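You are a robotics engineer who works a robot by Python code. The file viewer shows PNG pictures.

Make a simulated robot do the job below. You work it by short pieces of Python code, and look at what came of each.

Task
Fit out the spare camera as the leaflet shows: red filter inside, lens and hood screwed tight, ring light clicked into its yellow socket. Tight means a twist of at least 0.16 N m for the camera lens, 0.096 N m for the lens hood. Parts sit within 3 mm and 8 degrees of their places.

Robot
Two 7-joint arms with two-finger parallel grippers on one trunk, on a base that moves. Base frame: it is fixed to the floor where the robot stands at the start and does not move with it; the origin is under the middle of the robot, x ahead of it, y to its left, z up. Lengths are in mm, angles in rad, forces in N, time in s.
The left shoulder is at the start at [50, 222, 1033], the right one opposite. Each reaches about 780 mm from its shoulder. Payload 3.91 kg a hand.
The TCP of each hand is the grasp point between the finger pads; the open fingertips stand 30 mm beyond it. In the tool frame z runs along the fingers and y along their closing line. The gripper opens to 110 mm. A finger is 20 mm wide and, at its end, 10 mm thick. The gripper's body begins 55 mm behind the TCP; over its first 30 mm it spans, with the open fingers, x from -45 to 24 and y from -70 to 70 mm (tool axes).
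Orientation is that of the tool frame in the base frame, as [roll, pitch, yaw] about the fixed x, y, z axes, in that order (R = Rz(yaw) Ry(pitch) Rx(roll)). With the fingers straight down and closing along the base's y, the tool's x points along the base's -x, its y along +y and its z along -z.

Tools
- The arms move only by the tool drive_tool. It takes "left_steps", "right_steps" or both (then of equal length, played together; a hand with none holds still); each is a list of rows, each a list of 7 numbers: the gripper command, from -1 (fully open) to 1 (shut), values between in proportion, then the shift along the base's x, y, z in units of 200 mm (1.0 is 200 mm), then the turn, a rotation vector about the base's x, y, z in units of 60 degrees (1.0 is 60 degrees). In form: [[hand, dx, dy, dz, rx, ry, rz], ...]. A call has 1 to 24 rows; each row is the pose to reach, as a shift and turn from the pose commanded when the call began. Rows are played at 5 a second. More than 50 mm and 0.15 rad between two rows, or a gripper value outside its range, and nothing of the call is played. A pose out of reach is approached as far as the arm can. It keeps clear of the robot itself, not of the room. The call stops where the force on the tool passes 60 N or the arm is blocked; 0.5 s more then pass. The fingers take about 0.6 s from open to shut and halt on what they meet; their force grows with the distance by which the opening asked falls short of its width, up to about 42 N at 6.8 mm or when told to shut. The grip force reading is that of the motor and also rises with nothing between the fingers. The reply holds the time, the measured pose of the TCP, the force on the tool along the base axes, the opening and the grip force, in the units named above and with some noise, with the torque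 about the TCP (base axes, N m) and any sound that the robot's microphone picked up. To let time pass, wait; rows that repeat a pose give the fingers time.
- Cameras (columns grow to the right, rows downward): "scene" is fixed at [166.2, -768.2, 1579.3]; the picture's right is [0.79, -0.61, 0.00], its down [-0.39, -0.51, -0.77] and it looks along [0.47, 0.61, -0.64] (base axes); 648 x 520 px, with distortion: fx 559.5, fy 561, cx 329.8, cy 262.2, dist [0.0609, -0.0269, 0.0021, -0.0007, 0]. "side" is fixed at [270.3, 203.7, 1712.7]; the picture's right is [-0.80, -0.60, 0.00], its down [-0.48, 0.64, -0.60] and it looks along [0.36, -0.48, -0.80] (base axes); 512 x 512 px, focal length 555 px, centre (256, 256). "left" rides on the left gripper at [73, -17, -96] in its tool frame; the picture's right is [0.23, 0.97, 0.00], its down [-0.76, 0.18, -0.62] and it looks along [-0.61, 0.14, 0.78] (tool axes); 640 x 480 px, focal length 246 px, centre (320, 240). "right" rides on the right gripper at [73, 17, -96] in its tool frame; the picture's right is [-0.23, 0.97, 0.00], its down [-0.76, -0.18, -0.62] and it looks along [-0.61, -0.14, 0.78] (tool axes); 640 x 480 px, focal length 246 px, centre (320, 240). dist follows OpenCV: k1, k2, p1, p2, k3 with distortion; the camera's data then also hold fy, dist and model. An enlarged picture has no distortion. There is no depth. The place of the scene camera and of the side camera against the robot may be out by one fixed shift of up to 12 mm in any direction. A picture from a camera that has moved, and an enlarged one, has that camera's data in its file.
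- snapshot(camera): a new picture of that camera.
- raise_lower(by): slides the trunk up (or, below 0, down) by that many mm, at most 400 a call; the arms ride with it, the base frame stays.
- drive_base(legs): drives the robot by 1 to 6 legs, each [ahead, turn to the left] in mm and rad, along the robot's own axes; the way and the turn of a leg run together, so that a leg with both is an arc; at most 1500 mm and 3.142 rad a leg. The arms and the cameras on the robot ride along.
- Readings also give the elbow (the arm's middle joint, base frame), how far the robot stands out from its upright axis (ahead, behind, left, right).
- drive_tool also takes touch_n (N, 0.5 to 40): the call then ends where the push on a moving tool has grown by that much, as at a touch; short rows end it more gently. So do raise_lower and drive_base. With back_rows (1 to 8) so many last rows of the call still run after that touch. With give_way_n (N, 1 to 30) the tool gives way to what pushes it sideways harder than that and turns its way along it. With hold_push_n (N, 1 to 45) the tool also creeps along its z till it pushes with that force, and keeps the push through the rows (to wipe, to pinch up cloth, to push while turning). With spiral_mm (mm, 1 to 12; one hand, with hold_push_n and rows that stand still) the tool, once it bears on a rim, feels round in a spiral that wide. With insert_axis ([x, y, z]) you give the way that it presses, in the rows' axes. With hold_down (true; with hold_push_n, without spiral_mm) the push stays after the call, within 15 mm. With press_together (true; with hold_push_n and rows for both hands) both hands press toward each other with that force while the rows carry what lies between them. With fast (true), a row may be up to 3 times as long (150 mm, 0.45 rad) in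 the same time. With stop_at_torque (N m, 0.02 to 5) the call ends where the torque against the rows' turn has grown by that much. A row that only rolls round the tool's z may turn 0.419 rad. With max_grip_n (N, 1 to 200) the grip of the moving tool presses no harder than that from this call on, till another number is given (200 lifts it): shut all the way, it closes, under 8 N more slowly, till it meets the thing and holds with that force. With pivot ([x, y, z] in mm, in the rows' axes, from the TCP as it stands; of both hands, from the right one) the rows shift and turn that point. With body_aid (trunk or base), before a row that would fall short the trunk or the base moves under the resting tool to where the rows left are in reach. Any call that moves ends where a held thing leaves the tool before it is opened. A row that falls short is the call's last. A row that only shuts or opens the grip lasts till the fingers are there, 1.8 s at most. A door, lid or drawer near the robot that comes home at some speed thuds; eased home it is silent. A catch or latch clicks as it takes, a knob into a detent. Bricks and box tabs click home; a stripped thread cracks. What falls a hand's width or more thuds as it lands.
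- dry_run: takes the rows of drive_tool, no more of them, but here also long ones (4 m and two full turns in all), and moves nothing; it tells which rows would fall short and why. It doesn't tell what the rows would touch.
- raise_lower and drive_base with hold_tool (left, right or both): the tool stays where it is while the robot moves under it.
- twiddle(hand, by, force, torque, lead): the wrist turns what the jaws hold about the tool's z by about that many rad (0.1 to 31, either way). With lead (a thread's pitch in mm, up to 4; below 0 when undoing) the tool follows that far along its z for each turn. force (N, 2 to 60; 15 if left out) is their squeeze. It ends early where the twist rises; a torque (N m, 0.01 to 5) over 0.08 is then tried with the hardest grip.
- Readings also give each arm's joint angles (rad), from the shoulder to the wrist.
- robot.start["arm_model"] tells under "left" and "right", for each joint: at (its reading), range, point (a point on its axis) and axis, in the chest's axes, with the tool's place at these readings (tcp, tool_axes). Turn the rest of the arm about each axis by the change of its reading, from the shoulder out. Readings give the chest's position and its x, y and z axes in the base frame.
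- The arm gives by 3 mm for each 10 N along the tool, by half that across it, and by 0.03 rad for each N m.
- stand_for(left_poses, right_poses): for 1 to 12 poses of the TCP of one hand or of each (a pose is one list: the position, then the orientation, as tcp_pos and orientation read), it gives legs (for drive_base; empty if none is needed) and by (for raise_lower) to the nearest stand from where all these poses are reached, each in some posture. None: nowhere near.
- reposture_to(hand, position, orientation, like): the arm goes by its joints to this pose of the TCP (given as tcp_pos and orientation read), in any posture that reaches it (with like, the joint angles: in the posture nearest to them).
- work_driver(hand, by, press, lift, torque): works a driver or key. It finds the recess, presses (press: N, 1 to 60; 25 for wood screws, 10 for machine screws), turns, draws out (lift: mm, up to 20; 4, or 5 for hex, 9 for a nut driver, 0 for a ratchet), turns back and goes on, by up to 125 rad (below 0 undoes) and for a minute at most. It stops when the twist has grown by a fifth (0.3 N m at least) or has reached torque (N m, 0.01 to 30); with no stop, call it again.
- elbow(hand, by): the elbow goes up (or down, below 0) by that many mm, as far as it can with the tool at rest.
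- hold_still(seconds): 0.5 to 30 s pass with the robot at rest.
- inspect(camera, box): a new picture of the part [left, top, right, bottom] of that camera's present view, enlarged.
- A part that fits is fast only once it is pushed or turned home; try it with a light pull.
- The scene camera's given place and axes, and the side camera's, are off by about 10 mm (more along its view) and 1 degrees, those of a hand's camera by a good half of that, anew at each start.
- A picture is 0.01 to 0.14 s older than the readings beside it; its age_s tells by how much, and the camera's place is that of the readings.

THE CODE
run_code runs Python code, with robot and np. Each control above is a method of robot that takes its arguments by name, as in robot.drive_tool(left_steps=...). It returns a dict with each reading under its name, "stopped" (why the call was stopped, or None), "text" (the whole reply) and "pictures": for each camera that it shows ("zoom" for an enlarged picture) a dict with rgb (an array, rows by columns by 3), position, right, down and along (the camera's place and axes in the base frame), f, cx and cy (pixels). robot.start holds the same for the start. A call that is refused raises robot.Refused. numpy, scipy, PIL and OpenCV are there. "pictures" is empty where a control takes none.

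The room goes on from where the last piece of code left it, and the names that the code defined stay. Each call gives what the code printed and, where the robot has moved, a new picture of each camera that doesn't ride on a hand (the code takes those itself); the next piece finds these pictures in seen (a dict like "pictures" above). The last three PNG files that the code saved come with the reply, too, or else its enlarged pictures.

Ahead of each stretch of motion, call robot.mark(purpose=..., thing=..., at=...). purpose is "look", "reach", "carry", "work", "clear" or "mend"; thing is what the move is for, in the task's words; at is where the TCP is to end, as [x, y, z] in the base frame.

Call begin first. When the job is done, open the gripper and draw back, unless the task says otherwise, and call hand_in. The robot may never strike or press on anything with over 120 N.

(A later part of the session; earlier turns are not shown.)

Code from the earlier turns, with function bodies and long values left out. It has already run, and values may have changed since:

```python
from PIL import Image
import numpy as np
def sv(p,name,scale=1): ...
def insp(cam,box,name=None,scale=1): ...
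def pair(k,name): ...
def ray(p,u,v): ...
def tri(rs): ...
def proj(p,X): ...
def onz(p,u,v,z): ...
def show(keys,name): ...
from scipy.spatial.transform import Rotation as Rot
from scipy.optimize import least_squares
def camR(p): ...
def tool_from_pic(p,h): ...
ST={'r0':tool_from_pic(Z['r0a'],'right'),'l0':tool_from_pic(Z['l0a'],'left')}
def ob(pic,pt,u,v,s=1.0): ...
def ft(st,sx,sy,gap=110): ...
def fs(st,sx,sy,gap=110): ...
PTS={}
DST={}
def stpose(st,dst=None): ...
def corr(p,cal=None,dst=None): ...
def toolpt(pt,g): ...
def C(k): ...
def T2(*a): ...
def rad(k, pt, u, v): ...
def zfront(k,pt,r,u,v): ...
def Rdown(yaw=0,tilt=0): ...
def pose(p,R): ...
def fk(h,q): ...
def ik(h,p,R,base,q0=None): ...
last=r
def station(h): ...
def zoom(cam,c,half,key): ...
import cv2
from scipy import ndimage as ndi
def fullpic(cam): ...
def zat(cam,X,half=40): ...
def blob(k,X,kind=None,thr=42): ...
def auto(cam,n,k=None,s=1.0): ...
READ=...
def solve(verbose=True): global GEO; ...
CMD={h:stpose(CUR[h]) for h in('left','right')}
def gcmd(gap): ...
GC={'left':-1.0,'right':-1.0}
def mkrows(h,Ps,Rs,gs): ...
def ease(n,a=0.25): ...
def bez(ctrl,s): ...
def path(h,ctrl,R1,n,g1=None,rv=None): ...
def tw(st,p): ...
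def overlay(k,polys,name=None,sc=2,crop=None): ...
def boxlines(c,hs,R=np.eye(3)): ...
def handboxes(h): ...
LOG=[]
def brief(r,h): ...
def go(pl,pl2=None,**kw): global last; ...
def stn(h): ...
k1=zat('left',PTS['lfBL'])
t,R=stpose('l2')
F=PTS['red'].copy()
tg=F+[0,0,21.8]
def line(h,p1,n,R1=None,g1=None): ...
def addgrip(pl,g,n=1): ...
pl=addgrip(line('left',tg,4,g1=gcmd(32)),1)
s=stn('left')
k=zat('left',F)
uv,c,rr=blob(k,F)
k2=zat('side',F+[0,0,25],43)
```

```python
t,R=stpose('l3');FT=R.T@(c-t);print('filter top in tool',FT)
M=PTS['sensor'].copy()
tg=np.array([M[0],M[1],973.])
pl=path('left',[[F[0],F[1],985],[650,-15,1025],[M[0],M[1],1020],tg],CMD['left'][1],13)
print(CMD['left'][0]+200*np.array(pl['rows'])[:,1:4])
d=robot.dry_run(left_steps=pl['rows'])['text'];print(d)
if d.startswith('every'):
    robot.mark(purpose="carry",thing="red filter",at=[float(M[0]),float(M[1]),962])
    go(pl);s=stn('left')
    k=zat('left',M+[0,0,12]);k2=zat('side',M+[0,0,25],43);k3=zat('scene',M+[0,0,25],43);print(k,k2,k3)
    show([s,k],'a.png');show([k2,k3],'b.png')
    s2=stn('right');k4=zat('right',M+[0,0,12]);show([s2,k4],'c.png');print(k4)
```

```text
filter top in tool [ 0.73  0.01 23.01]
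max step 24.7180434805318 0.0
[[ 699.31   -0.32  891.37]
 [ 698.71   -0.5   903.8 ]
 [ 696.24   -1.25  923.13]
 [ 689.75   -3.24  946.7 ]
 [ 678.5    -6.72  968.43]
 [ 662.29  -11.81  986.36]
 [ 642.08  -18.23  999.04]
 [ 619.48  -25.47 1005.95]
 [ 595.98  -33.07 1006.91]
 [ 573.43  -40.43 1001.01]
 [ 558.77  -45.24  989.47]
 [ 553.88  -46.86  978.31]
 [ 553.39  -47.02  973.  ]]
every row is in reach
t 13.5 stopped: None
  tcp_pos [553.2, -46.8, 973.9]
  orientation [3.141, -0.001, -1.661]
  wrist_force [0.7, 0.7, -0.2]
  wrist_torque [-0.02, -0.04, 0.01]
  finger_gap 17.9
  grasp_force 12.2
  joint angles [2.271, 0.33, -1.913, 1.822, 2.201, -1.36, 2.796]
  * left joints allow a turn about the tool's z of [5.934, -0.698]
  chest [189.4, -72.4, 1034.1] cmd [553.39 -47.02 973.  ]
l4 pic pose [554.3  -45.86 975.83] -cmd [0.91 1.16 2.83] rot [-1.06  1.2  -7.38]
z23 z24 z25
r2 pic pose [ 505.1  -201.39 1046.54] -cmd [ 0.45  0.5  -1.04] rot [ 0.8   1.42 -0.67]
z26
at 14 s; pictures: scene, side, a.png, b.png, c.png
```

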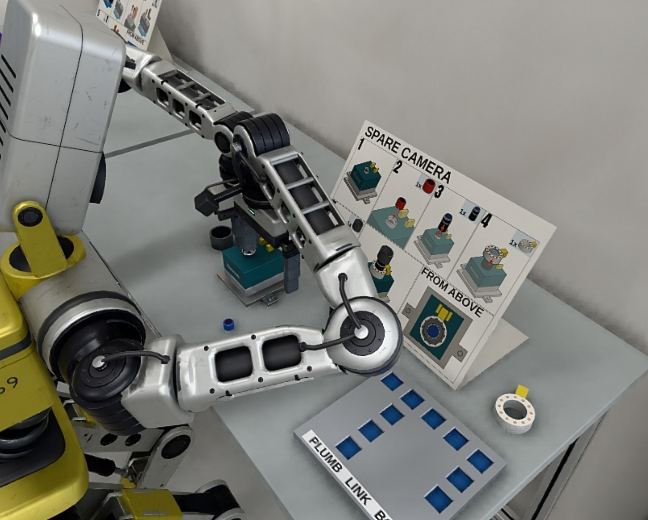

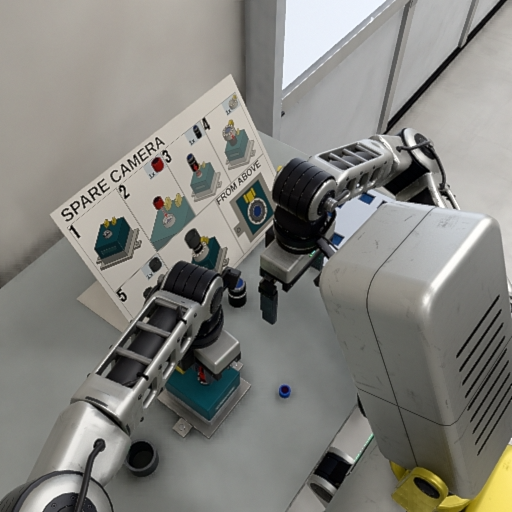

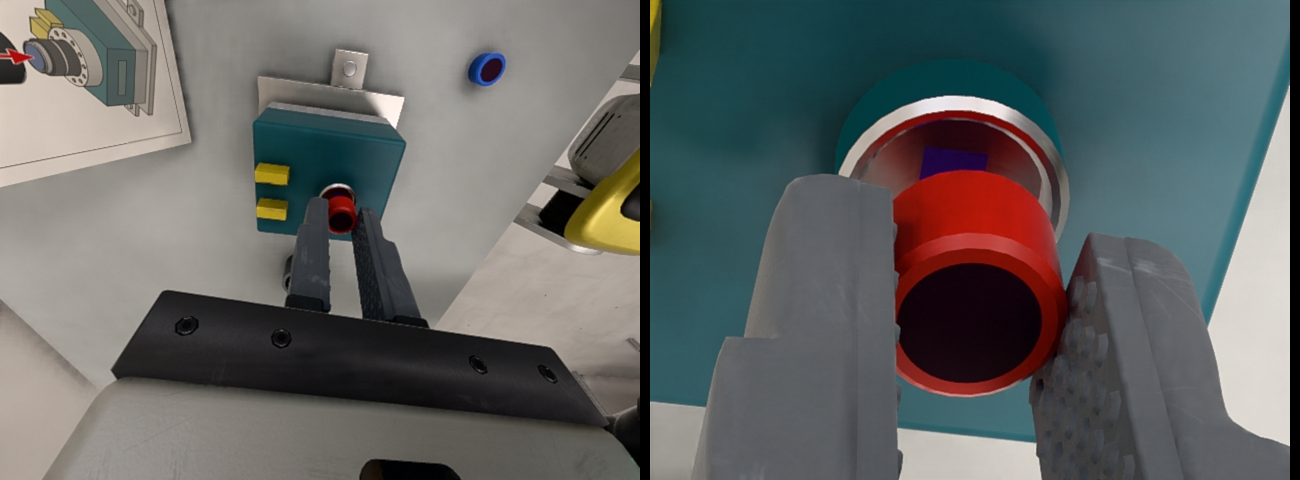

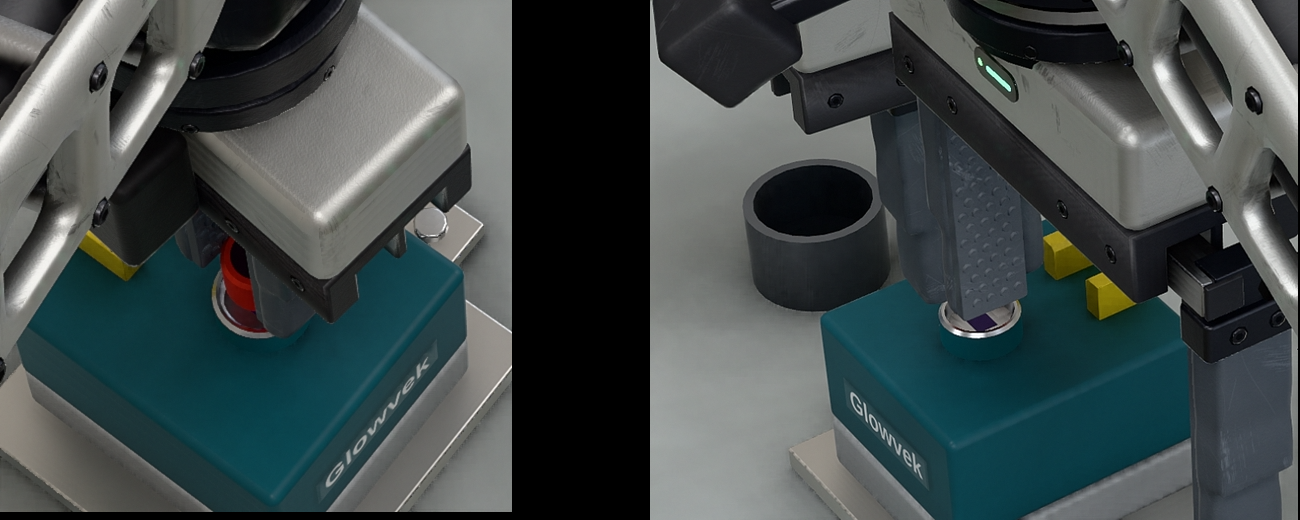

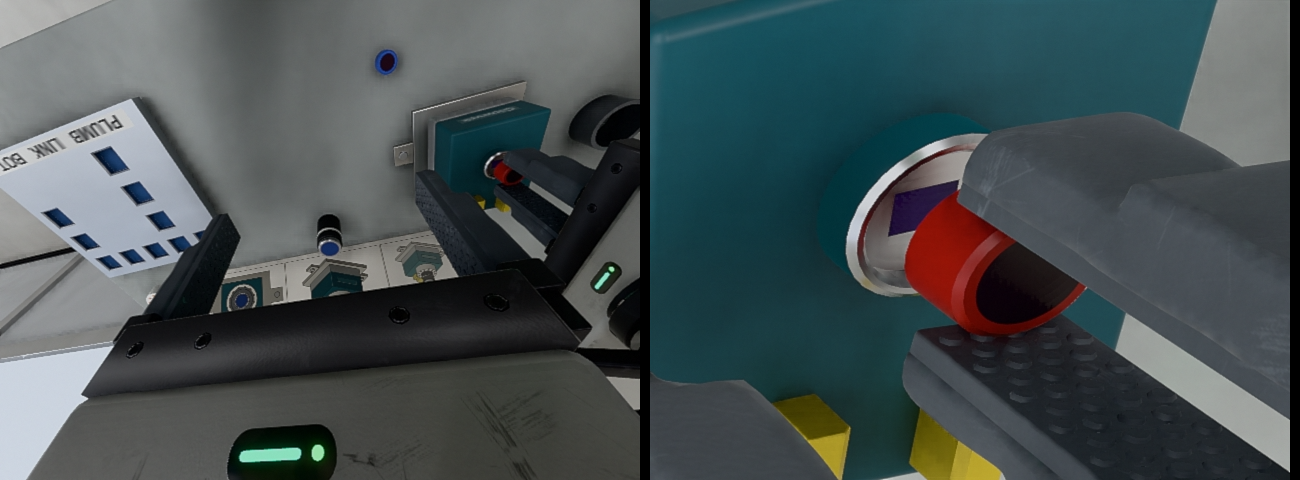

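```python
def circ(c,r,z=None,n=60):
    a=np.linspace(0,2*np.pi,n);return np.stack([c[0]+r*np.cos(a),c[1]+r*np.sin(a),np.full(n,c[2] if z is None else z)],1)
auto('left','blue',s=1);auto('right','blue',s=1);auto('right','lens',s=1)
# sensor corners: A=(+x,-y), B=(-x,-y)
ob('top_si','sA',623/2-.25,556/2-.25);ob('top_si','sB',663.5/2-.25,586/2-.25);ob('z8','sA',935-650,262);ob('z8','sB',942.5-650,219)
ob('z23','sA',924.5-650,146.5,1.5);ob('z23','sB',987.5-650,155,1.5);ob('z26','sA',888.5-650,237);ob('z26','sB',895.5-650,194.5);ob('top_sc','sA',546/2-.25,578/2-.25)
k=zat('left',PTS['boltR']);k1=zat('left',PTS['lfBL']);print(k,k1,proj(C(k),PTS['boltR']),proj(C(k1),PTS['lfBL']));show([k,k1],'c.png')
solve()
M=PTS['sensor'].copy()
ft4=tw('l4',FT);uv,c,rr=blob('z23',ft4);print('filter top',ft4,c,rr,'M',M)
polys=[(circ(c,6.5),'lime'),(circ(c,9.5,c[2]-1),'lime'),(circ(c,9.5,c[2]-13),'yellow'),(circ(M,12.8,927.8),'cyan'),(circ(M,10.7,928.7),'cyan')]
def multi(items,name):
    ims=[overlay(k,p,None,sc,None) for k,p,sc,cen in items];out=Image.new('RGB',(500*len(ims),500))
    for j,(im,(k,p,sc,cen)) in enumerate(zip(ims,items)):
        u,v=proj(C(k),cen)*sc;out.paste(im.crop((int(u-250),int(v-250),int(u+250),int(v+250))),(500*j,0))
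    out.save(name)
multi([('z23',polys,1.3,M+[0,0,12]),('z24',polys,3,M+[0,0,12]),('z26',polys,1.5,M+[0,0,12])],'a.png')
```

```text
left z27 blue [310.21 247.7 ] d [0.84 0.59 0.  ] r 6.84 True
right z28 blue [321.77 236.86] d [-0.33  0.38  0.  ] r 6.73 True
right z29 lens [321.6  234.25] d [-1.25  0.45  0.  ] r 11.63 True
z30 z31 [319.5  239.64] [320.89 239.94]
cost 55.9752361734014 318 144
geo [  9.77  29.84   0.62   5.49  16.47 -48.51]
scene [ 1.7 -5.8  9.8] [-0.29  0.63 -1.25]
side [ 4.5 -5.4 -0.4] [-0.04  0.04 -0.2 ]
left [  3.7 -10.8   2.4] [-0.11 -0.84 -0.37]
right [ 2.2  2.3 -1.2] [-0.26 -0.64  0.23]
l0 [-0.1   0.38 -0.21] [2.2 0.7 0.6] vs reading [ 1.4 -0.5 -0.3]
l1 [-1.06 -0.4   0.16] [-0.8 -0.4 -0.4] vs reading [1.3 0.1 0.1]
l2 [-0.16 -0.55  0.84] [-0.2 -0.1 -0. ] vs reading [ 0.1  0.3 -0.5]
l4 [-1.29 -0.58 -0.95] [-0.1  0.   0.4] vs reading [-0.2  0.4  1. ]
r0 [-0.7   0.49 -0.48] [ 0.8  2.4 -0.7] vs reading [-1.3  0.3 -0.4]
r1 [ 0.02 -0.42  0.86] [-0.8 -0.8  0.9] vs reading [ 1.1  0.5 -0.3]
r2 [-0.05 -0.33  0.71] [-0.5 -1.2  0.5] vs reading [ 1.   0.4 -0.5]
red [699.5  -0.3 864.1] [0.5 0.4 0.7]
sensor [553.5 -47.  924.8] [0.3 0.3 0.6]
mount [553.5 -46.8 928.5] [0.4 0.4 0.8]
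lens [ 632.7 -221.3  906.5] [0.4 0.4 0.7]
ring [ 717.8 -548.3  869.9] [0.8 0.8 0.9]
hood [567.3  92.6 879.1] [0.5 0.4 0.8]
blue [ 459.2 -126.3  864. ] [0.3 0.3 0.6]
res ('brd_si', 'labA', 327, 429, 1.0) [3.4 0.9]
res ('z13', 'hood', 462.5, 267.5, 1.0) [0.5 2.6]
filter top [552.91 -47.19 951.88] [552.94 -47.41 951.88] 6.827457990994135 M [553.51 -47.02 924.78]
at 14 s; pictures: c.png, a.png
```

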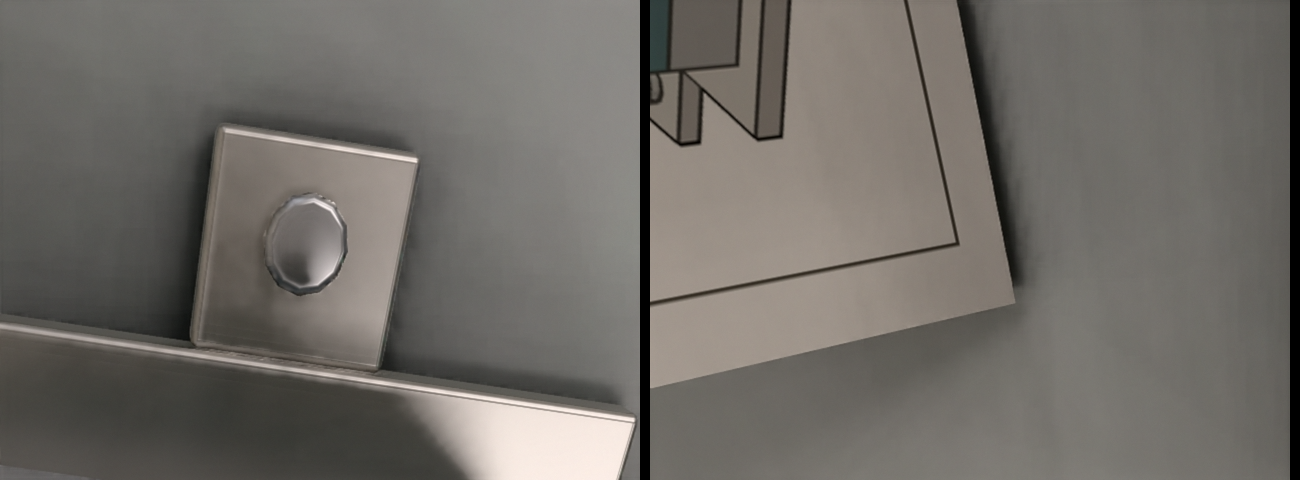

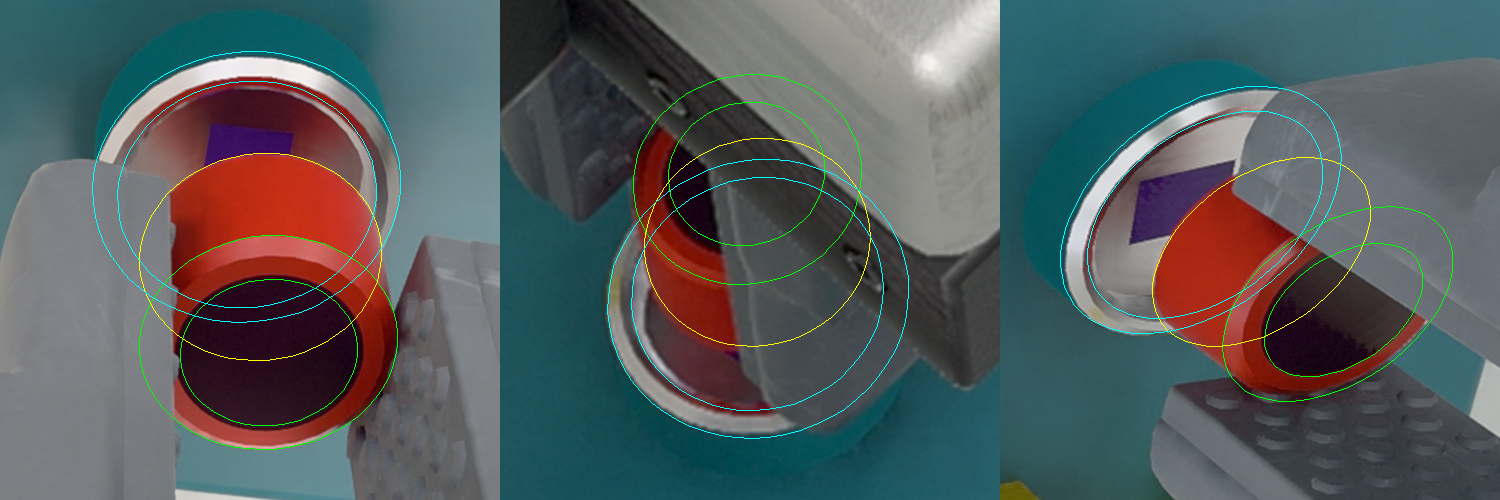

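```python
def rel(h,ds,g=None,rvs=None):
    p0,R0_=CMD[h];gs=[GC[h]]*len(ds) if g is None else (list(g) if np.ndim(g) else [g]*len(ds))
    Ps=[p0+np.array(d,float) for d in ds];Rs=[R0_]*len(ds) if rvs is None else [Rot.from_rotvec(v).as_matrix()@R0_ for v in rvs]
    return dict(h=h,rows=mkrows(h,Ps,Rs,gs),end=(Ps[-1],Rs[-1]),g=gs[-1])
CMD['left']=(stpose('l4')[0].copy(),Rdown(84.8))
pl=rel('left',[[.4,0,-z] for z in(3.5,7,9.5,11.3,12.6,13.6,14.3)])
go(pl,touch_n=3);print(last['text'][:300]);s=stn('left')
k=zat('left',M+[0,0,8]);k2=zat('side',M+[0,0,10],43);s2=stn('right');k4=zat('right',M+[0,0,8])
c=M+[0,0,14]
polys=[(circ(c,6.5),'lime'),(circ(c,9.5,c[2]-1),'lime'),(circ(M,12.6,927.8),'cyan')]
DST[s2]=np.r_[stpose('r2')[0]-ST[s2][0],Rot.from_matrix(stpose('r2')[1]@ST[s2][1].T).as_rotvec()]
multi([(k,[],1.3,M+[0,0,8]),(k2,polys,3,M+[0,0,8]),(k4,polys,1.5,M+[0,0,8])],'a.png')
```

```text
t 15.0 stopped: stopped in row 5 (left hand): the force on the tool changed by as much as was asked; the commanded pose now lies on the row's line, as far along as the tool got
  tcp_pos [554.7, -46.8, 966.0]
  orientation [3.139, -0.001, -1.661]
  wrist_force [-2.0, -0.1, 0.5]
  wrist_torque [-0.02, 0.04, -0.01]
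  finger_gap 17.9
  grasp_force 12.5
  joint angles [2.255, 0.328, -1.922, 1.829, 2.183, -1.342, 2.8]
  * left joints allow a turn about the tool's z of [5.934, -0.698]
  * stopped in row 5 (left hand) the force on the tool changed by as much as was asked; the commanded pose now lies on the row's line, as far along as the tool got
  chest [189.3, -72.4, 1034.1] cmd [553.41 -46.43 960.59]
t: 15.0
left_tcp_pos: [554.7, -46.8, 966.0]
left_orientation: [3.139, -0.001, -1.661]
left_wrist_force: [-2.0, -0.1, 0.5]
left_wrist_torque: [-0.02, 0.04, -0.01]
left_finger_gap: 17.9
left_grasp_force: 12.5
left_joint angles: [2.255, 0.328, -1.922, 1.829, 2.183, -1.342, 2.8]
left_elbow: [467.3, 223.
l5 pic pose [554.62 -45.01 965.71] -cmd [1.22 1.43 5.13] rot [-1.4  1.8  1.2]
r3 pic pose [ 504.99 -201.4  1046.54] -cmd [ 0.34  0.49 -1.04] rot [ 0.8   1.46 -0.83]
at 15 s; pictures: scene, side, a.png
```

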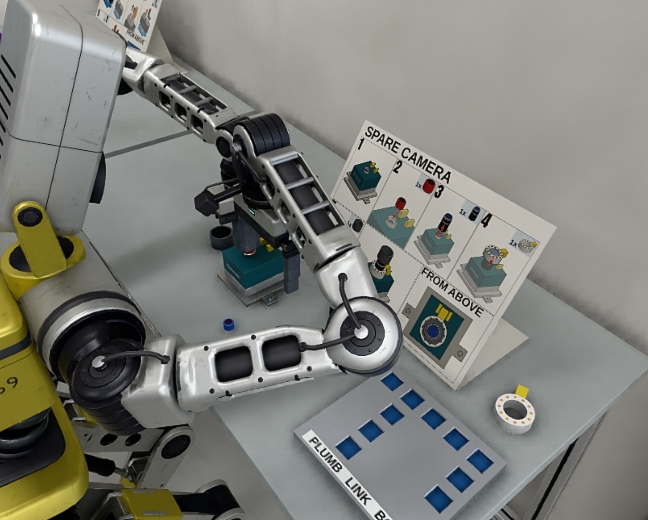

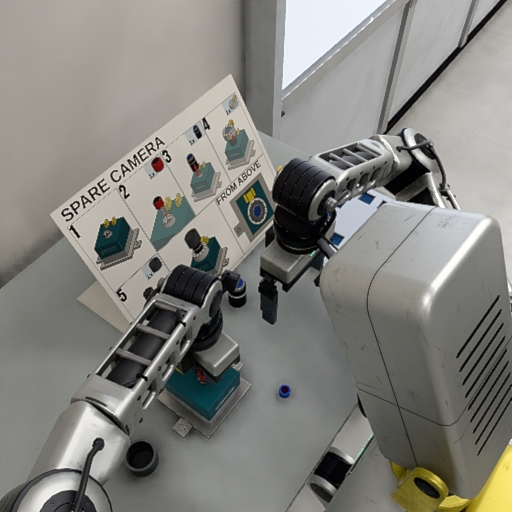

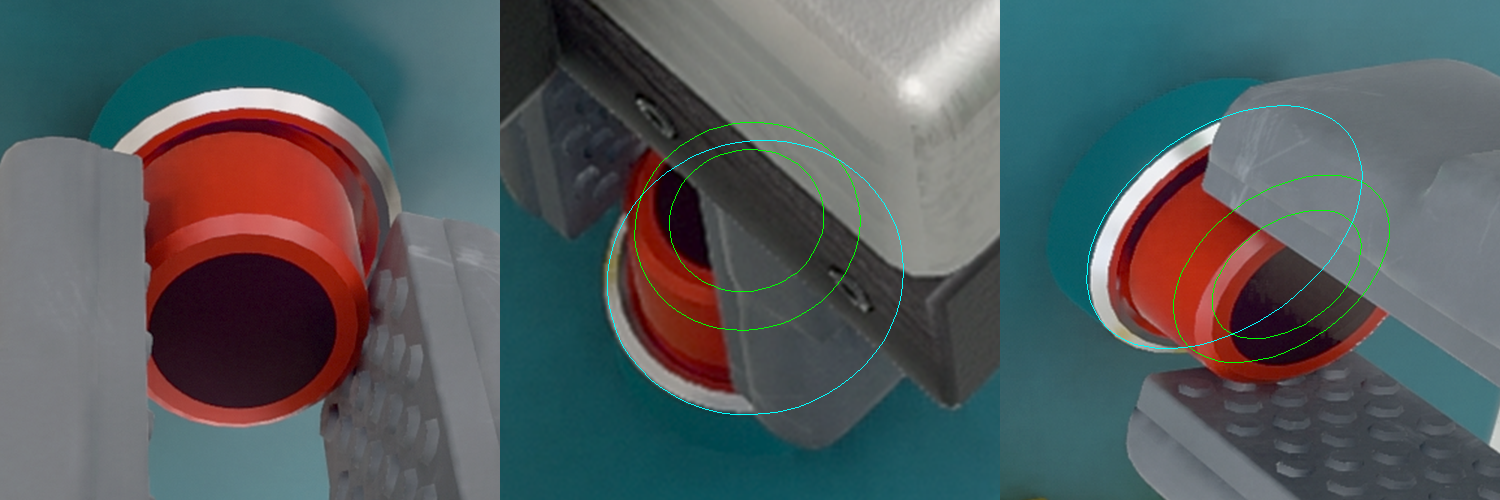

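```python
def edgefit(k,c,r,angs,w=1.2,sign=0,chan=None):
    """world-plane points of the strongest edge near a level circle"""
    p=C(k);im=cv2.GaussianBlur(np.asarray(p['rgb']).astype(np.float32),(0,0),0.7);out=[]
    rs=np.linspace(r-w,r+w,61)
    for a in np.radians(angs):
        P=np.stack([c[0]+rs*np.cos(a),c[1]+rs*np.sin(a),np.full(len(rs),c[2])],1);uv=proj(p,P)
        v=np.stack([ndi.map_coordinates(im[...,j],[uv[:,1],uv[:,0]],order=1) for j in range(3)],1);g=np.gradient(v,axis=0)
        g=np.linalg.norm(g,axis=1) if chan is None else g@np.array(chan,float)
        out.append(P[np.argmax(g)])
    return np.array(out)
def cfit(P,c,r,fix=False):
    s=least_squares(lambda x:np.linalg.norm(P[:,:2]-x[:2],axis=1)-(r if fix else x[2]),[c[0],c[1],r],loss='cauchy',f_scale=0.1);return s.x,np.median(np.abs(s.fun))
for kk in('top_si','z8','z5','top_sc'):
    print(kk,cfit(edgefit(kk,[M[0],M[1],927.8],12.6,np.arange(0,360,6),1,chan=[-1,0,0]),M,12.6))
ft5=tw('l5',FT);uv,c,rr=blob(k,ft5);print('filter',c)
print('rim',cfit(edgefit(k,[c[0]-1,c[1],c[2]-15],12.6,np.arange(185,310,4),2,chan=[-1,0,0]),c,12.6,True))
print('side win',cfit(edgefit(k2,[554.5,-47,942.8],6.7,np.arange(30,130,4),1.5,chan=[1,0,0]),[554.5,-47],6.7,True))
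print('right win',cfit(edgefit(k4,[554.5,-47,942.8],6.7,np.arange(-120,70,4),1.5,chan=[1,0,0]),[554.5,-47],6.7,True))
```

```text
top_si (array([553.66, -47.07,  12.47]), np.float64(0.12307626529389104))
z8 (array([553.86, -46.55,  12.68]), np.float64(0.042502637464005844))
z5 (array([553.66, -47.29,  12.56]), np.float64(0.08795421825442595))
top_sc (array([553.96, -46.1 ,  12.63]), np.float64(0.07859757713487348))
filter [554.55 -45.99 942.71]
rim (array([553.71, -45.61,  12.6 ]), np.float64(0.029972887497026868))
side win (array([554.3 , -46.63,   6.7 ]), np.float64(0.045050796712453156))
right win (array([554.25, -47.18,   6.7 ]), np.float64(0.054330247260955034))
at 15 s; pictures: none, as the robot has not moved
```

```python
CMD['left']=(np.array([554.6,-46.3,965.8]),Rdown(84.8))
pl=rel('left',[[-.9,0,-.3],[-1.1,0,-1.5],[-1.1,0,-2.8],[-1.1,0,-3.9],[-1.1,0,-4.7],[-1.1,0,-5.3]])
go(pl,touch_n=6);s=stn('left')
k=zat('left',M+[0,0,8]);k2=zat('side',M+[0,0,10],43);s2=stn('right');k4=zat('right',M+[0,0,8])
c=M+[0,0,14]
DST[s2]=np.r_[stpose('r2')[0]-ST[s2][0],Rot.from_matrix(stpose('r2')[1]@ST[s2][1].T).as_rotvec()]
multi([(k,[],1.3,M+[0,0,8]),(k2,polys,3,M+[0,0,8]),(k4,polys,1.5,M+[0,0,8])],'a.png')
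```

```text
t 17.1 stopped: stopped in row 6 (left hand): the force on the tool changed by as much as was asked; the commanded pose now lies on the row's line, as far along as the tool got
  tcp_pos [554.3, -45.3, 961.8]
  orientation [3.141, 0.0, -1.661]
  wrist_force [-0.1, 0.5, 0.4]
  wrist_torque [0.01, 0.0, 0.0]
  finger_gap 17.9
  grasp_force 12.6
  joint angles [2.25, 0.326, -1.925, 1.838, 2.175, -1.333, 2.808]
  * left joints allow a turn about the tool's z of [5.934, -0.698]
  * stopped in row 6 (left hand) the force on the tool changed by as much as was asked; the commanded pose now lies on the row's line, as far along as the tool got
  chest [189.3, -72.3, 1034.1] cmd [553.5 -46.3 960.5]
l6 pic pose [553.4  -45.75 962.25] -cmd [-0.1   0.55  1.75] rot [-1.93 -0.24  0.1 ]
r4 pic pose [ 504.98 -201.4  1046.53] -cmd [ 0.33  0.49 -1.05] rot [ 0.82  1.57 -0.84]
at 17 s; pictures: scene, side, a.png
```

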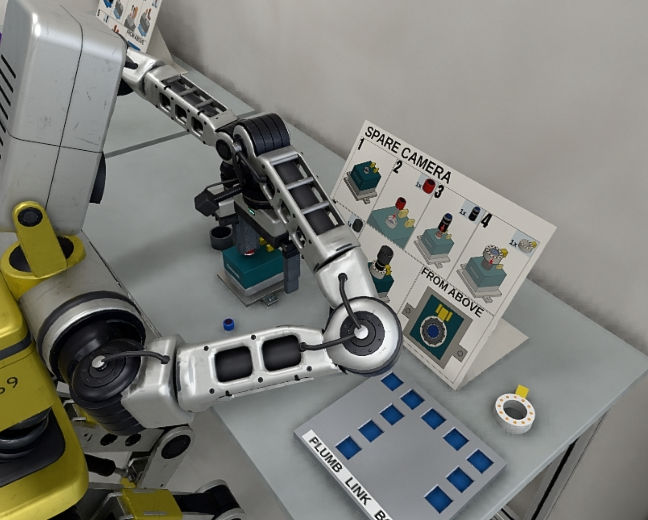

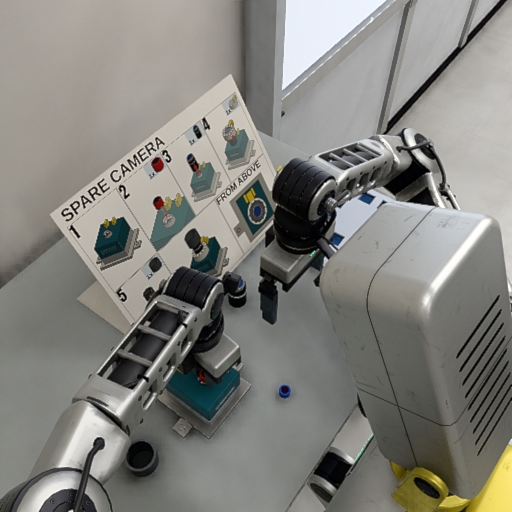

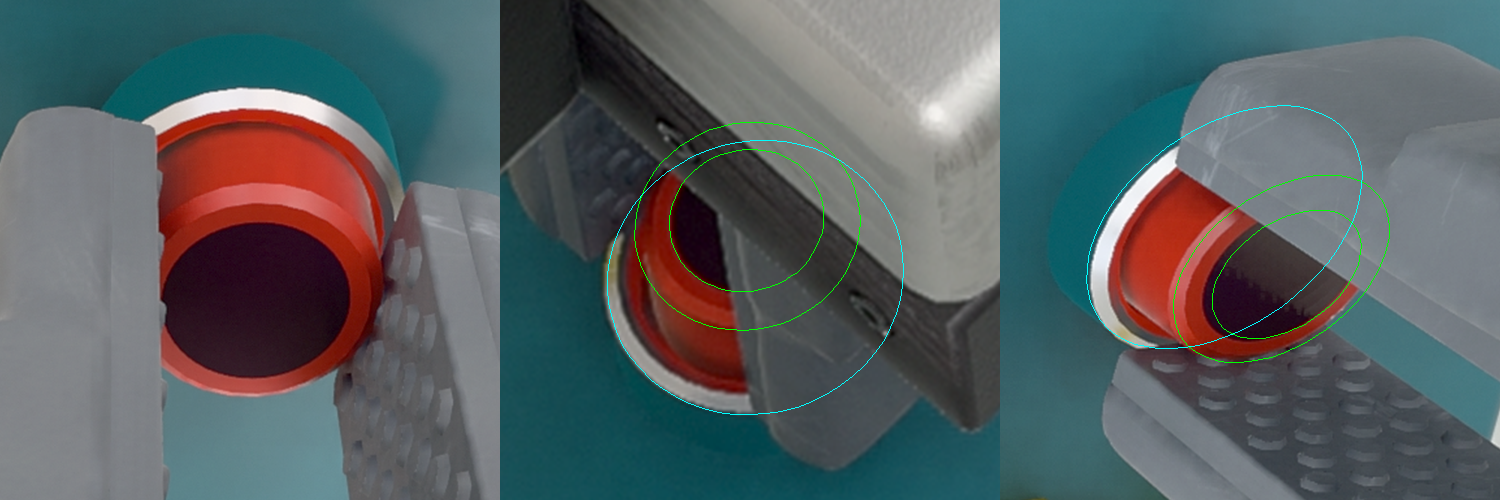

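```python
CMD['left']=(np.array([553.5,-46.1,962.0]),Rdown(84.8))
p0=CMD['left'][0];GC['left']=gcmd(32)
pl=path('left',[p0+[0,0,45],[555,-30,1020],[567,195,1000]],Rdown(85),10,gcmd(70))
pl['rows']=[[gcmd(32),0,0,0,0,0,0]]+pl['rows'];pl['rows'][1][0]=gcmd(34)
print(np.c_[p0+200*np.array(pl['rows'])[:,1:4],55*(1-np.array(pl['rows'])[:,0])])
d=robot.dry_run(left_steps=pl['rows'])['text'];print(d)
if d.startswith('every'):
    robot.mark(purpose="clear",thing="red filter",at=[567,195,1000])
    go(pl);s=stn('left')
    k3=zat('scene',M+[0,0,8]);k2=zat('side',M+[0,0,10],43);s2=stn('right');k4=zat('right',M+[0,0,8])
    DST[s2]=np.r_[stpose('r2')[0]-ST[s2][0],Rot.from_matrix(stpose('r2')[1]@ST[s2][1].T).as_rotvec()]
    multi([(k3,[],3,M+[0,0,8]),(k2,[],3,M+[0,0,8]),(k4,[],1.3,M+[0,0,8])],'a.png')
    a=blob(k2,M+[0,0,14]);b=blob(k4,M+[0,0,14]);print(a,b,T2((k2,*a[0]),(k4,*b[0])))
```

```text
max step 35.06115511397866 0.00045420722891570295
[[ 553.5   -46.1   962.     32.  ]
 [ 553.53  -45.79  971.11   34.  ]
 [ 554.02  -38.62  991.63   47.2 ]
 [ 555.81   -8.95 1005.56   54.8 ]
 [ 557.79   25.86 1008.87   62.4 ]
 [ 559.74   60.86 1008.87   70.  ]
 [ 561.66   95.84 1007.43   70.  ]
 [ 563.56  130.78 1005.21   70.  ]
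 [ 565.35  164.06 1002.65   70.  ]
 [ 566.52  185.99 1000.79   70.  ]
 [ 567.    195.   1000.     70.  ]]
every row is in reach
t 20.0 stopped: None
  tcp_pos [566.4, 194.4, 999.5]
  orientation [-3.141, 0.002, -1.654]
  wrist_force [0.1, 0.0, 0.0]
  wrist_torque [0.01, 0.03, 0.01]
  finger_gap 69.8
  grasp_force 0.1
  joint angles [2.391, 1.04, -2.03, 1.939, 2.028, -1.684, 2.325]
  * left joints allow a turn about the tool's z of [5.411, -0.698]
  chest [189.0, -73.4, 1033.2] cmd [ 567.  195. 1000.]
l7 pic pose [ 567.09  195.69 1000.82] -cmd [0.09 0.69 0.82] rot [ 2.09 -3.15  1.84]
r5 pic pose [ 504.99 -201.49 1046.54] -cmd [ 0.35  0.4  -1.04] rot [ 1.    1.41 -0.89]
(array([254.81, 249.63]), array([553.26, -47.48, 938.78]), np.float64(6.59659725258988)) (array([337.8 , 249.62]), array([553.04, -47.67, 938.78]), np.float64(6.747000735917321)) (array([553.26, -47.52, 938.56]), [0.1, 0.1])
at 20 s; pictures: scene, side, a.png
```

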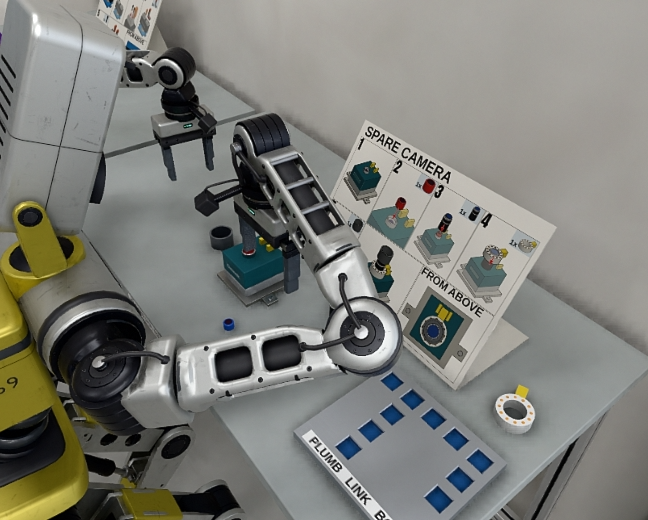

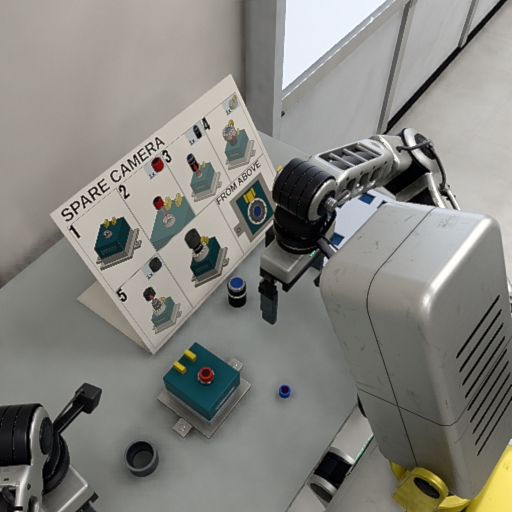

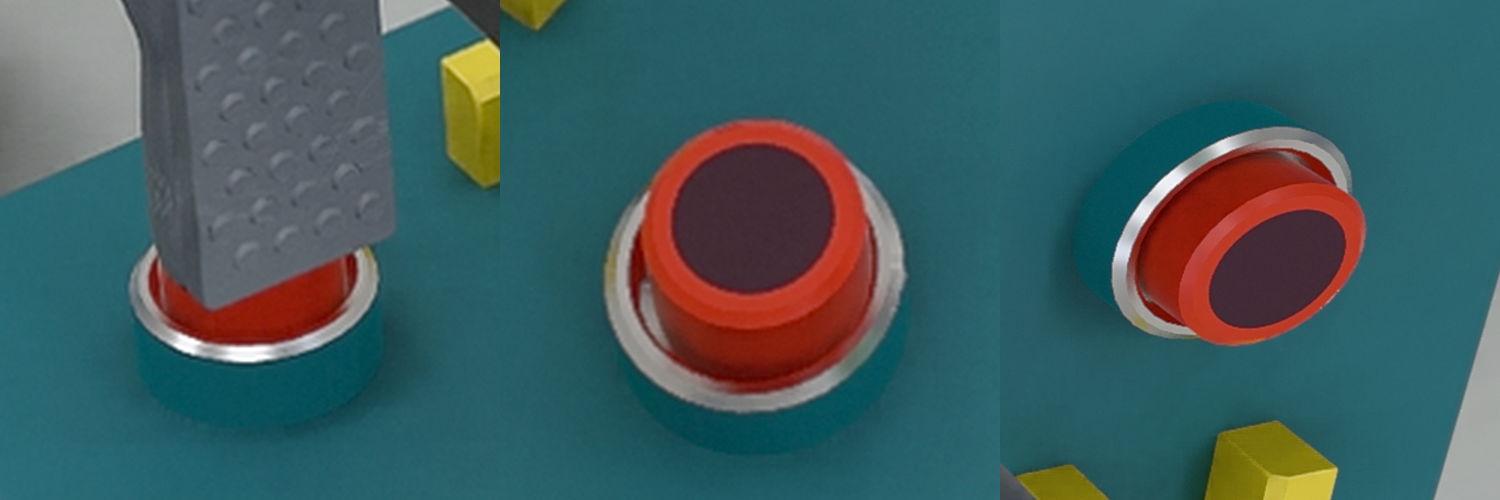

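```python
Ln=PTS['lens'].copy()
CMD['right']=stpose('r2')
pl=path('right',[[590,-215,1035],[Ln[0],Ln[1],1000],[Ln[0],Ln[1],935]],Rdown(35),8,gcmd(54))
d=robot.dry_run(right_steps=pl['rows'])['text'];print(d)
if d.startswith('every'):
    robot.mark(purpose="reach",thing="camera lens",at=[float(Ln[0]),float(Ln[1]),900])
    go(pl);s=stn('right')
    k=auto('right','lens',s=1);k2=zat('side',Ln+[0,0,10]);k3=zat('scene',Ln+[0,0,10],50);print(s,k,k2,k3)
    show([s,k],'a.png');show([k2,k3],'b.png')
```

```text
max step 30.88737025055487 0.10083301402783384
every row is in reach
t 22.1 stopped: None
  tcp_pos [631.2, -223.6, 936.8]
  orientation [-3.14, -0.003, -2.53]
  wrist_force [0.1, 0.3, -0.3]
  wrist_torque [0.02, 0.01, 0.01]
  finger_gap 54.1
  grasp_force 0.0
  joint angles [1.796, 0.654, -1.564, 1.717, -1.37, 1.688, -2.688]
  * right joints allow a turn about the tool's z of [5.934, -0.349]
  chest [189.0, -73.4, 1033.3] cmd [ 632.67 -221.27  935.  ]
r6 pic pose [ 631.93 -221.97  935.76] -cmd [-0.74 -0.7   0.76] rot [-0.09  3.37 -0.07]
right z41 lens [325.9 238.9] d [-0.43  0.59  0.  ] r 11.75 True
r6 z41 z42 z43
at 22 s; pictures: scene, side, a.png, b.png
```

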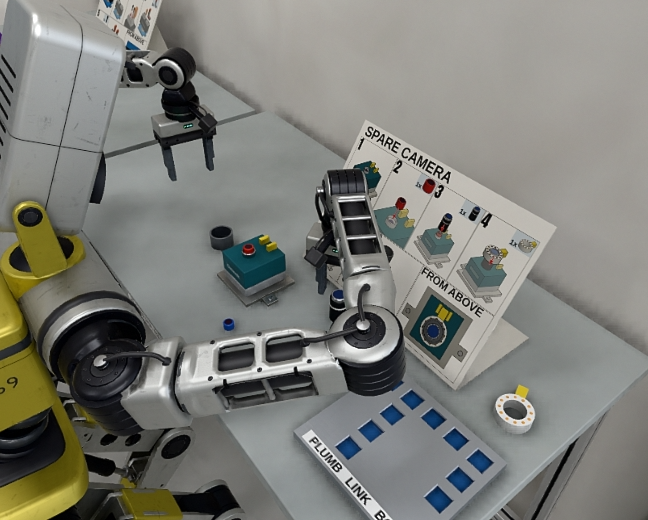

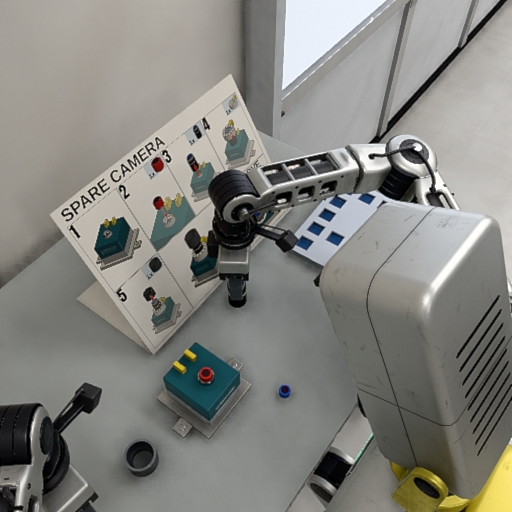

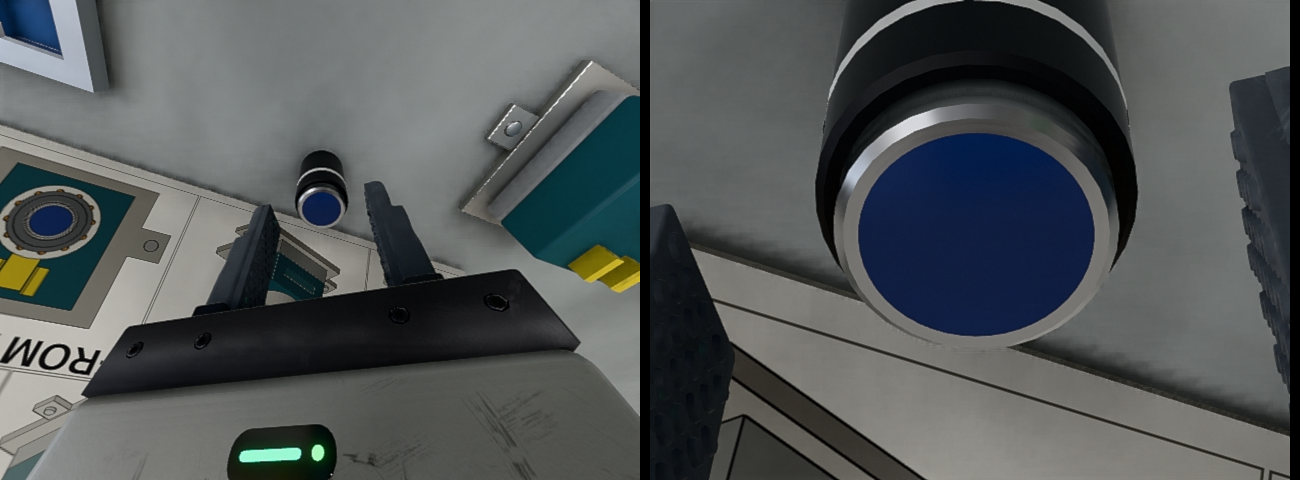

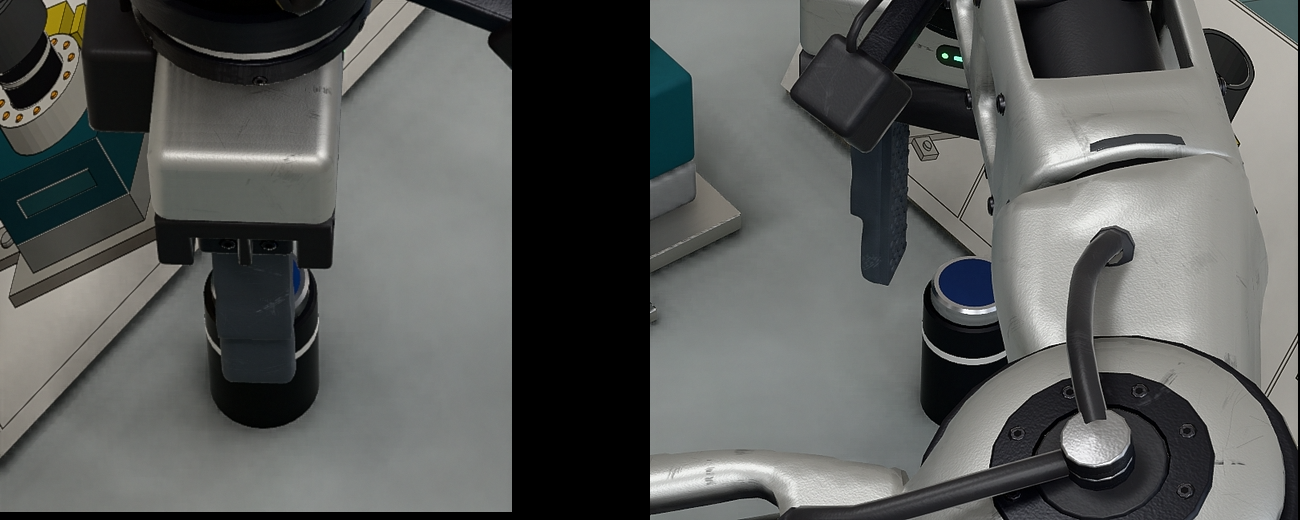

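```python
ob('z42',fs('r6',-1,1,54),227,244.5);ob('z42',fs('r6',1,1,54),269,245);ob('z42',('T','r6','out',0,1,54),259.5,382,2)
ob('z41',ft('r6',1,1,54),1229-650,82,2);ob('z41',ft('r6',1,-1,54),671-650,203,2);ob('z43',ft('r6',1,1,54),890-650,286,2)
k=zat('right',PTS['boltR']);k1=zat('right',PTS['brdBL']);print(k,k1,proj(C(k),PTS['boltR']),proj(C(k1),PTS['brdBL']));show([k,k1],'c.png')
ob('z30','boltR',306.5,244,1.5);ob('z31','lfBL',958.5-650,243.5,1.5)
solve();t,R=stpose('r6');print(t,'lens in tool',R.T@(PTS['lens']-t),PTS['lens']-t)
```

```text
z44 z45 [318.67 241.39] [321.54 237.64]
cost 61.1152181207932 345 150
geo [  9.75  29.61   0.63   5.52  16.45 -48.72]
scene [ 1.5 -5.7  9.9] [-0.3   0.63 -1.23]
side [ 4.6 -5.4 -0.2] [-0.04  0.05 -0.19]
left [  3.7 -10.8   2.1] [-0.1  -0.84 -0.36]
right [ 2.2  2.3 -1.4] [-0.24 -0.64  0.23]
l0 [-0.08  0.39 -0.19] [2.3 0.7 0.6] vs reading [ 1.4 -0.5 -0.3]
l1 [-1.06 -0.42  0.14] [-0.7 -0.3 -0.6] vs reading [1.3 0.1 0.1]
l2 [-0.23 -0.62  0.84] [-0.2 -0.  -0. ] vs reading [ 0.   0.2 -0.5]
l4 [-1.37 -0.6  -0.94] [ 0.1 -0.1  0.3] vs reading [-0.3  0.3  1. ]
r0 [-0.72  0.53 -0.46] [ 0.7  2.4 -0.8] vs reading [-1.3  0.3 -0.3]
r1 [-0.03 -0.42  0.83] [-0.8 -0.7  0.8] vs reading [ 1.1  0.5 -0.3]
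r2 [-0.1  -0.34  0.69] [-0.5 -1.1  0.4] vs reading [ 1.   0.4 -0.5]
r6 [-0.13 -0.74  0.54] [-0.1 -0.4  0.4] vs reading [ 0.6  0.9 -0.5]
red [699.4  -0.4 864.3] [0.4 0.4 0.6]
sensor [553.4 -47.  925. ] [0.3 0.3 0.6]
mount [553.4 -46.8 928.7] [0.4 0.4 0.7]
lens [ 632.5 -221.3  906.7] [0.4 0.3 0.6]
ring [ 717.6 -548.3  870.1] [0.8 0.7 0.9]
hood [567.3  92.6 879.3] [0.4 0.4 0.8]
blue [ 459.1 -126.2  864.2] [0.3 0.3 0.6]
res ('brd_si', 'labA', 327, 429, 1.0) [3.4 0.9]
res ('z13', 'hood', 462.5, 267.5, 1.0) [0.4 2.6]
[ 631.8  -222.71  936.3 ] lens in tool [-1.47  0.71 29.64] [  0.71   1.42 -29.64]
at 22 s; pictures: c.png
```

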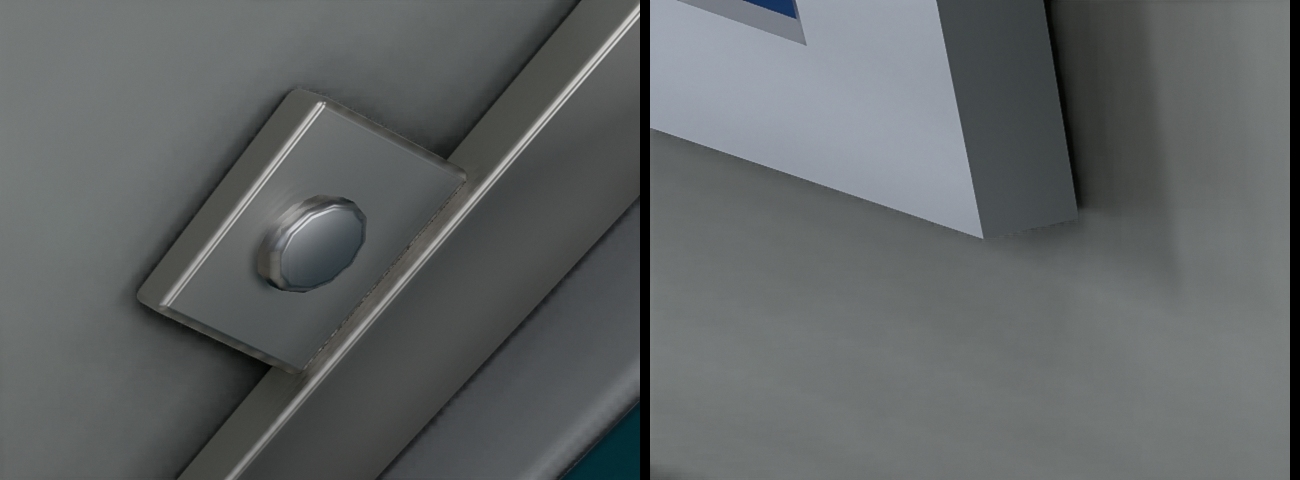

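```python
ob('z44','boltR',321,246,2);ob('z45','brdBL',333,238.5,1.5);solve(False)
t,R=stpose('r6');print(t,PTS['lens']-t,1000*Rot.from_matrix(R@Rdown(35).T).as_rotvec())
CMD['right']=(t.copy(),R.copy());Ln=PTS['lens'].copy();tg=np.array([Ln[0],Ln[1],899.5])
pl=addgrip(line('right',tg,4,Rdown(35),gcmd(46)),1)
go(pl,max_grip_n=25);s=stn('right')
k=zat('right',Ln);uv,c,rr=blob(k,Ln);t,R=stpose(s);print(k,uv,c-Ln,rr,'in tool',R.T@(c-t));k2=zat('side',Ln+[0,0,-15],43);k3=zat('scene',Ln+[0,0,-15],43);k4=zat('right',PTS['boltR']);k5=zat('right',PTS['dbolt'])
print(s,k,k2,k3,k4,k5);show([s,k],'a.png');show([k2,k3],'b.png');show([k4,k5],'c.png')
```

```text
[ 631.8  -222.71  936.26] [  0.69   1.41 -29.6 ] [-0.42  3.05  0.9 ]
max step 11.968578141796012 0.0010437698186590108
t 24.2 stopped: None
  tcp_pos [633.0, -219.6, 900.0]
  orientation [3.141, 0.003, -2.53]
  wrist_force [0.0, -0.3, -0.6]
  wrist_torque [-0.01, 0.01, 0.02]
  finger_gap 33.3
  grasp_force 24.9
  joint angles [1.728, 0.66, -1.592, 1.745, -1.435, 1.62, -2.674]
  * right joints allow a turn about the tool's z of [5.76, -0.349]
  chest [189.0, -73.4, 1033.3] cmd [ 632.49 -221.3   899.5 ]
r7 pic pose [ 632.88 -220.21  899.31] -cmd [ 0.39  1.09 -0.19] rot [ 2.04 -2.14 -0.76]
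z46 [329.48 233.05] [-1.09  0.43  0.  ] 11.941187323313027 in tool [ 1.56  0.31 -7.36]
r7 z46 z47 z48 z49 z50
at 24 s; pictures: scene, side, a.png, b.png, c.png
```

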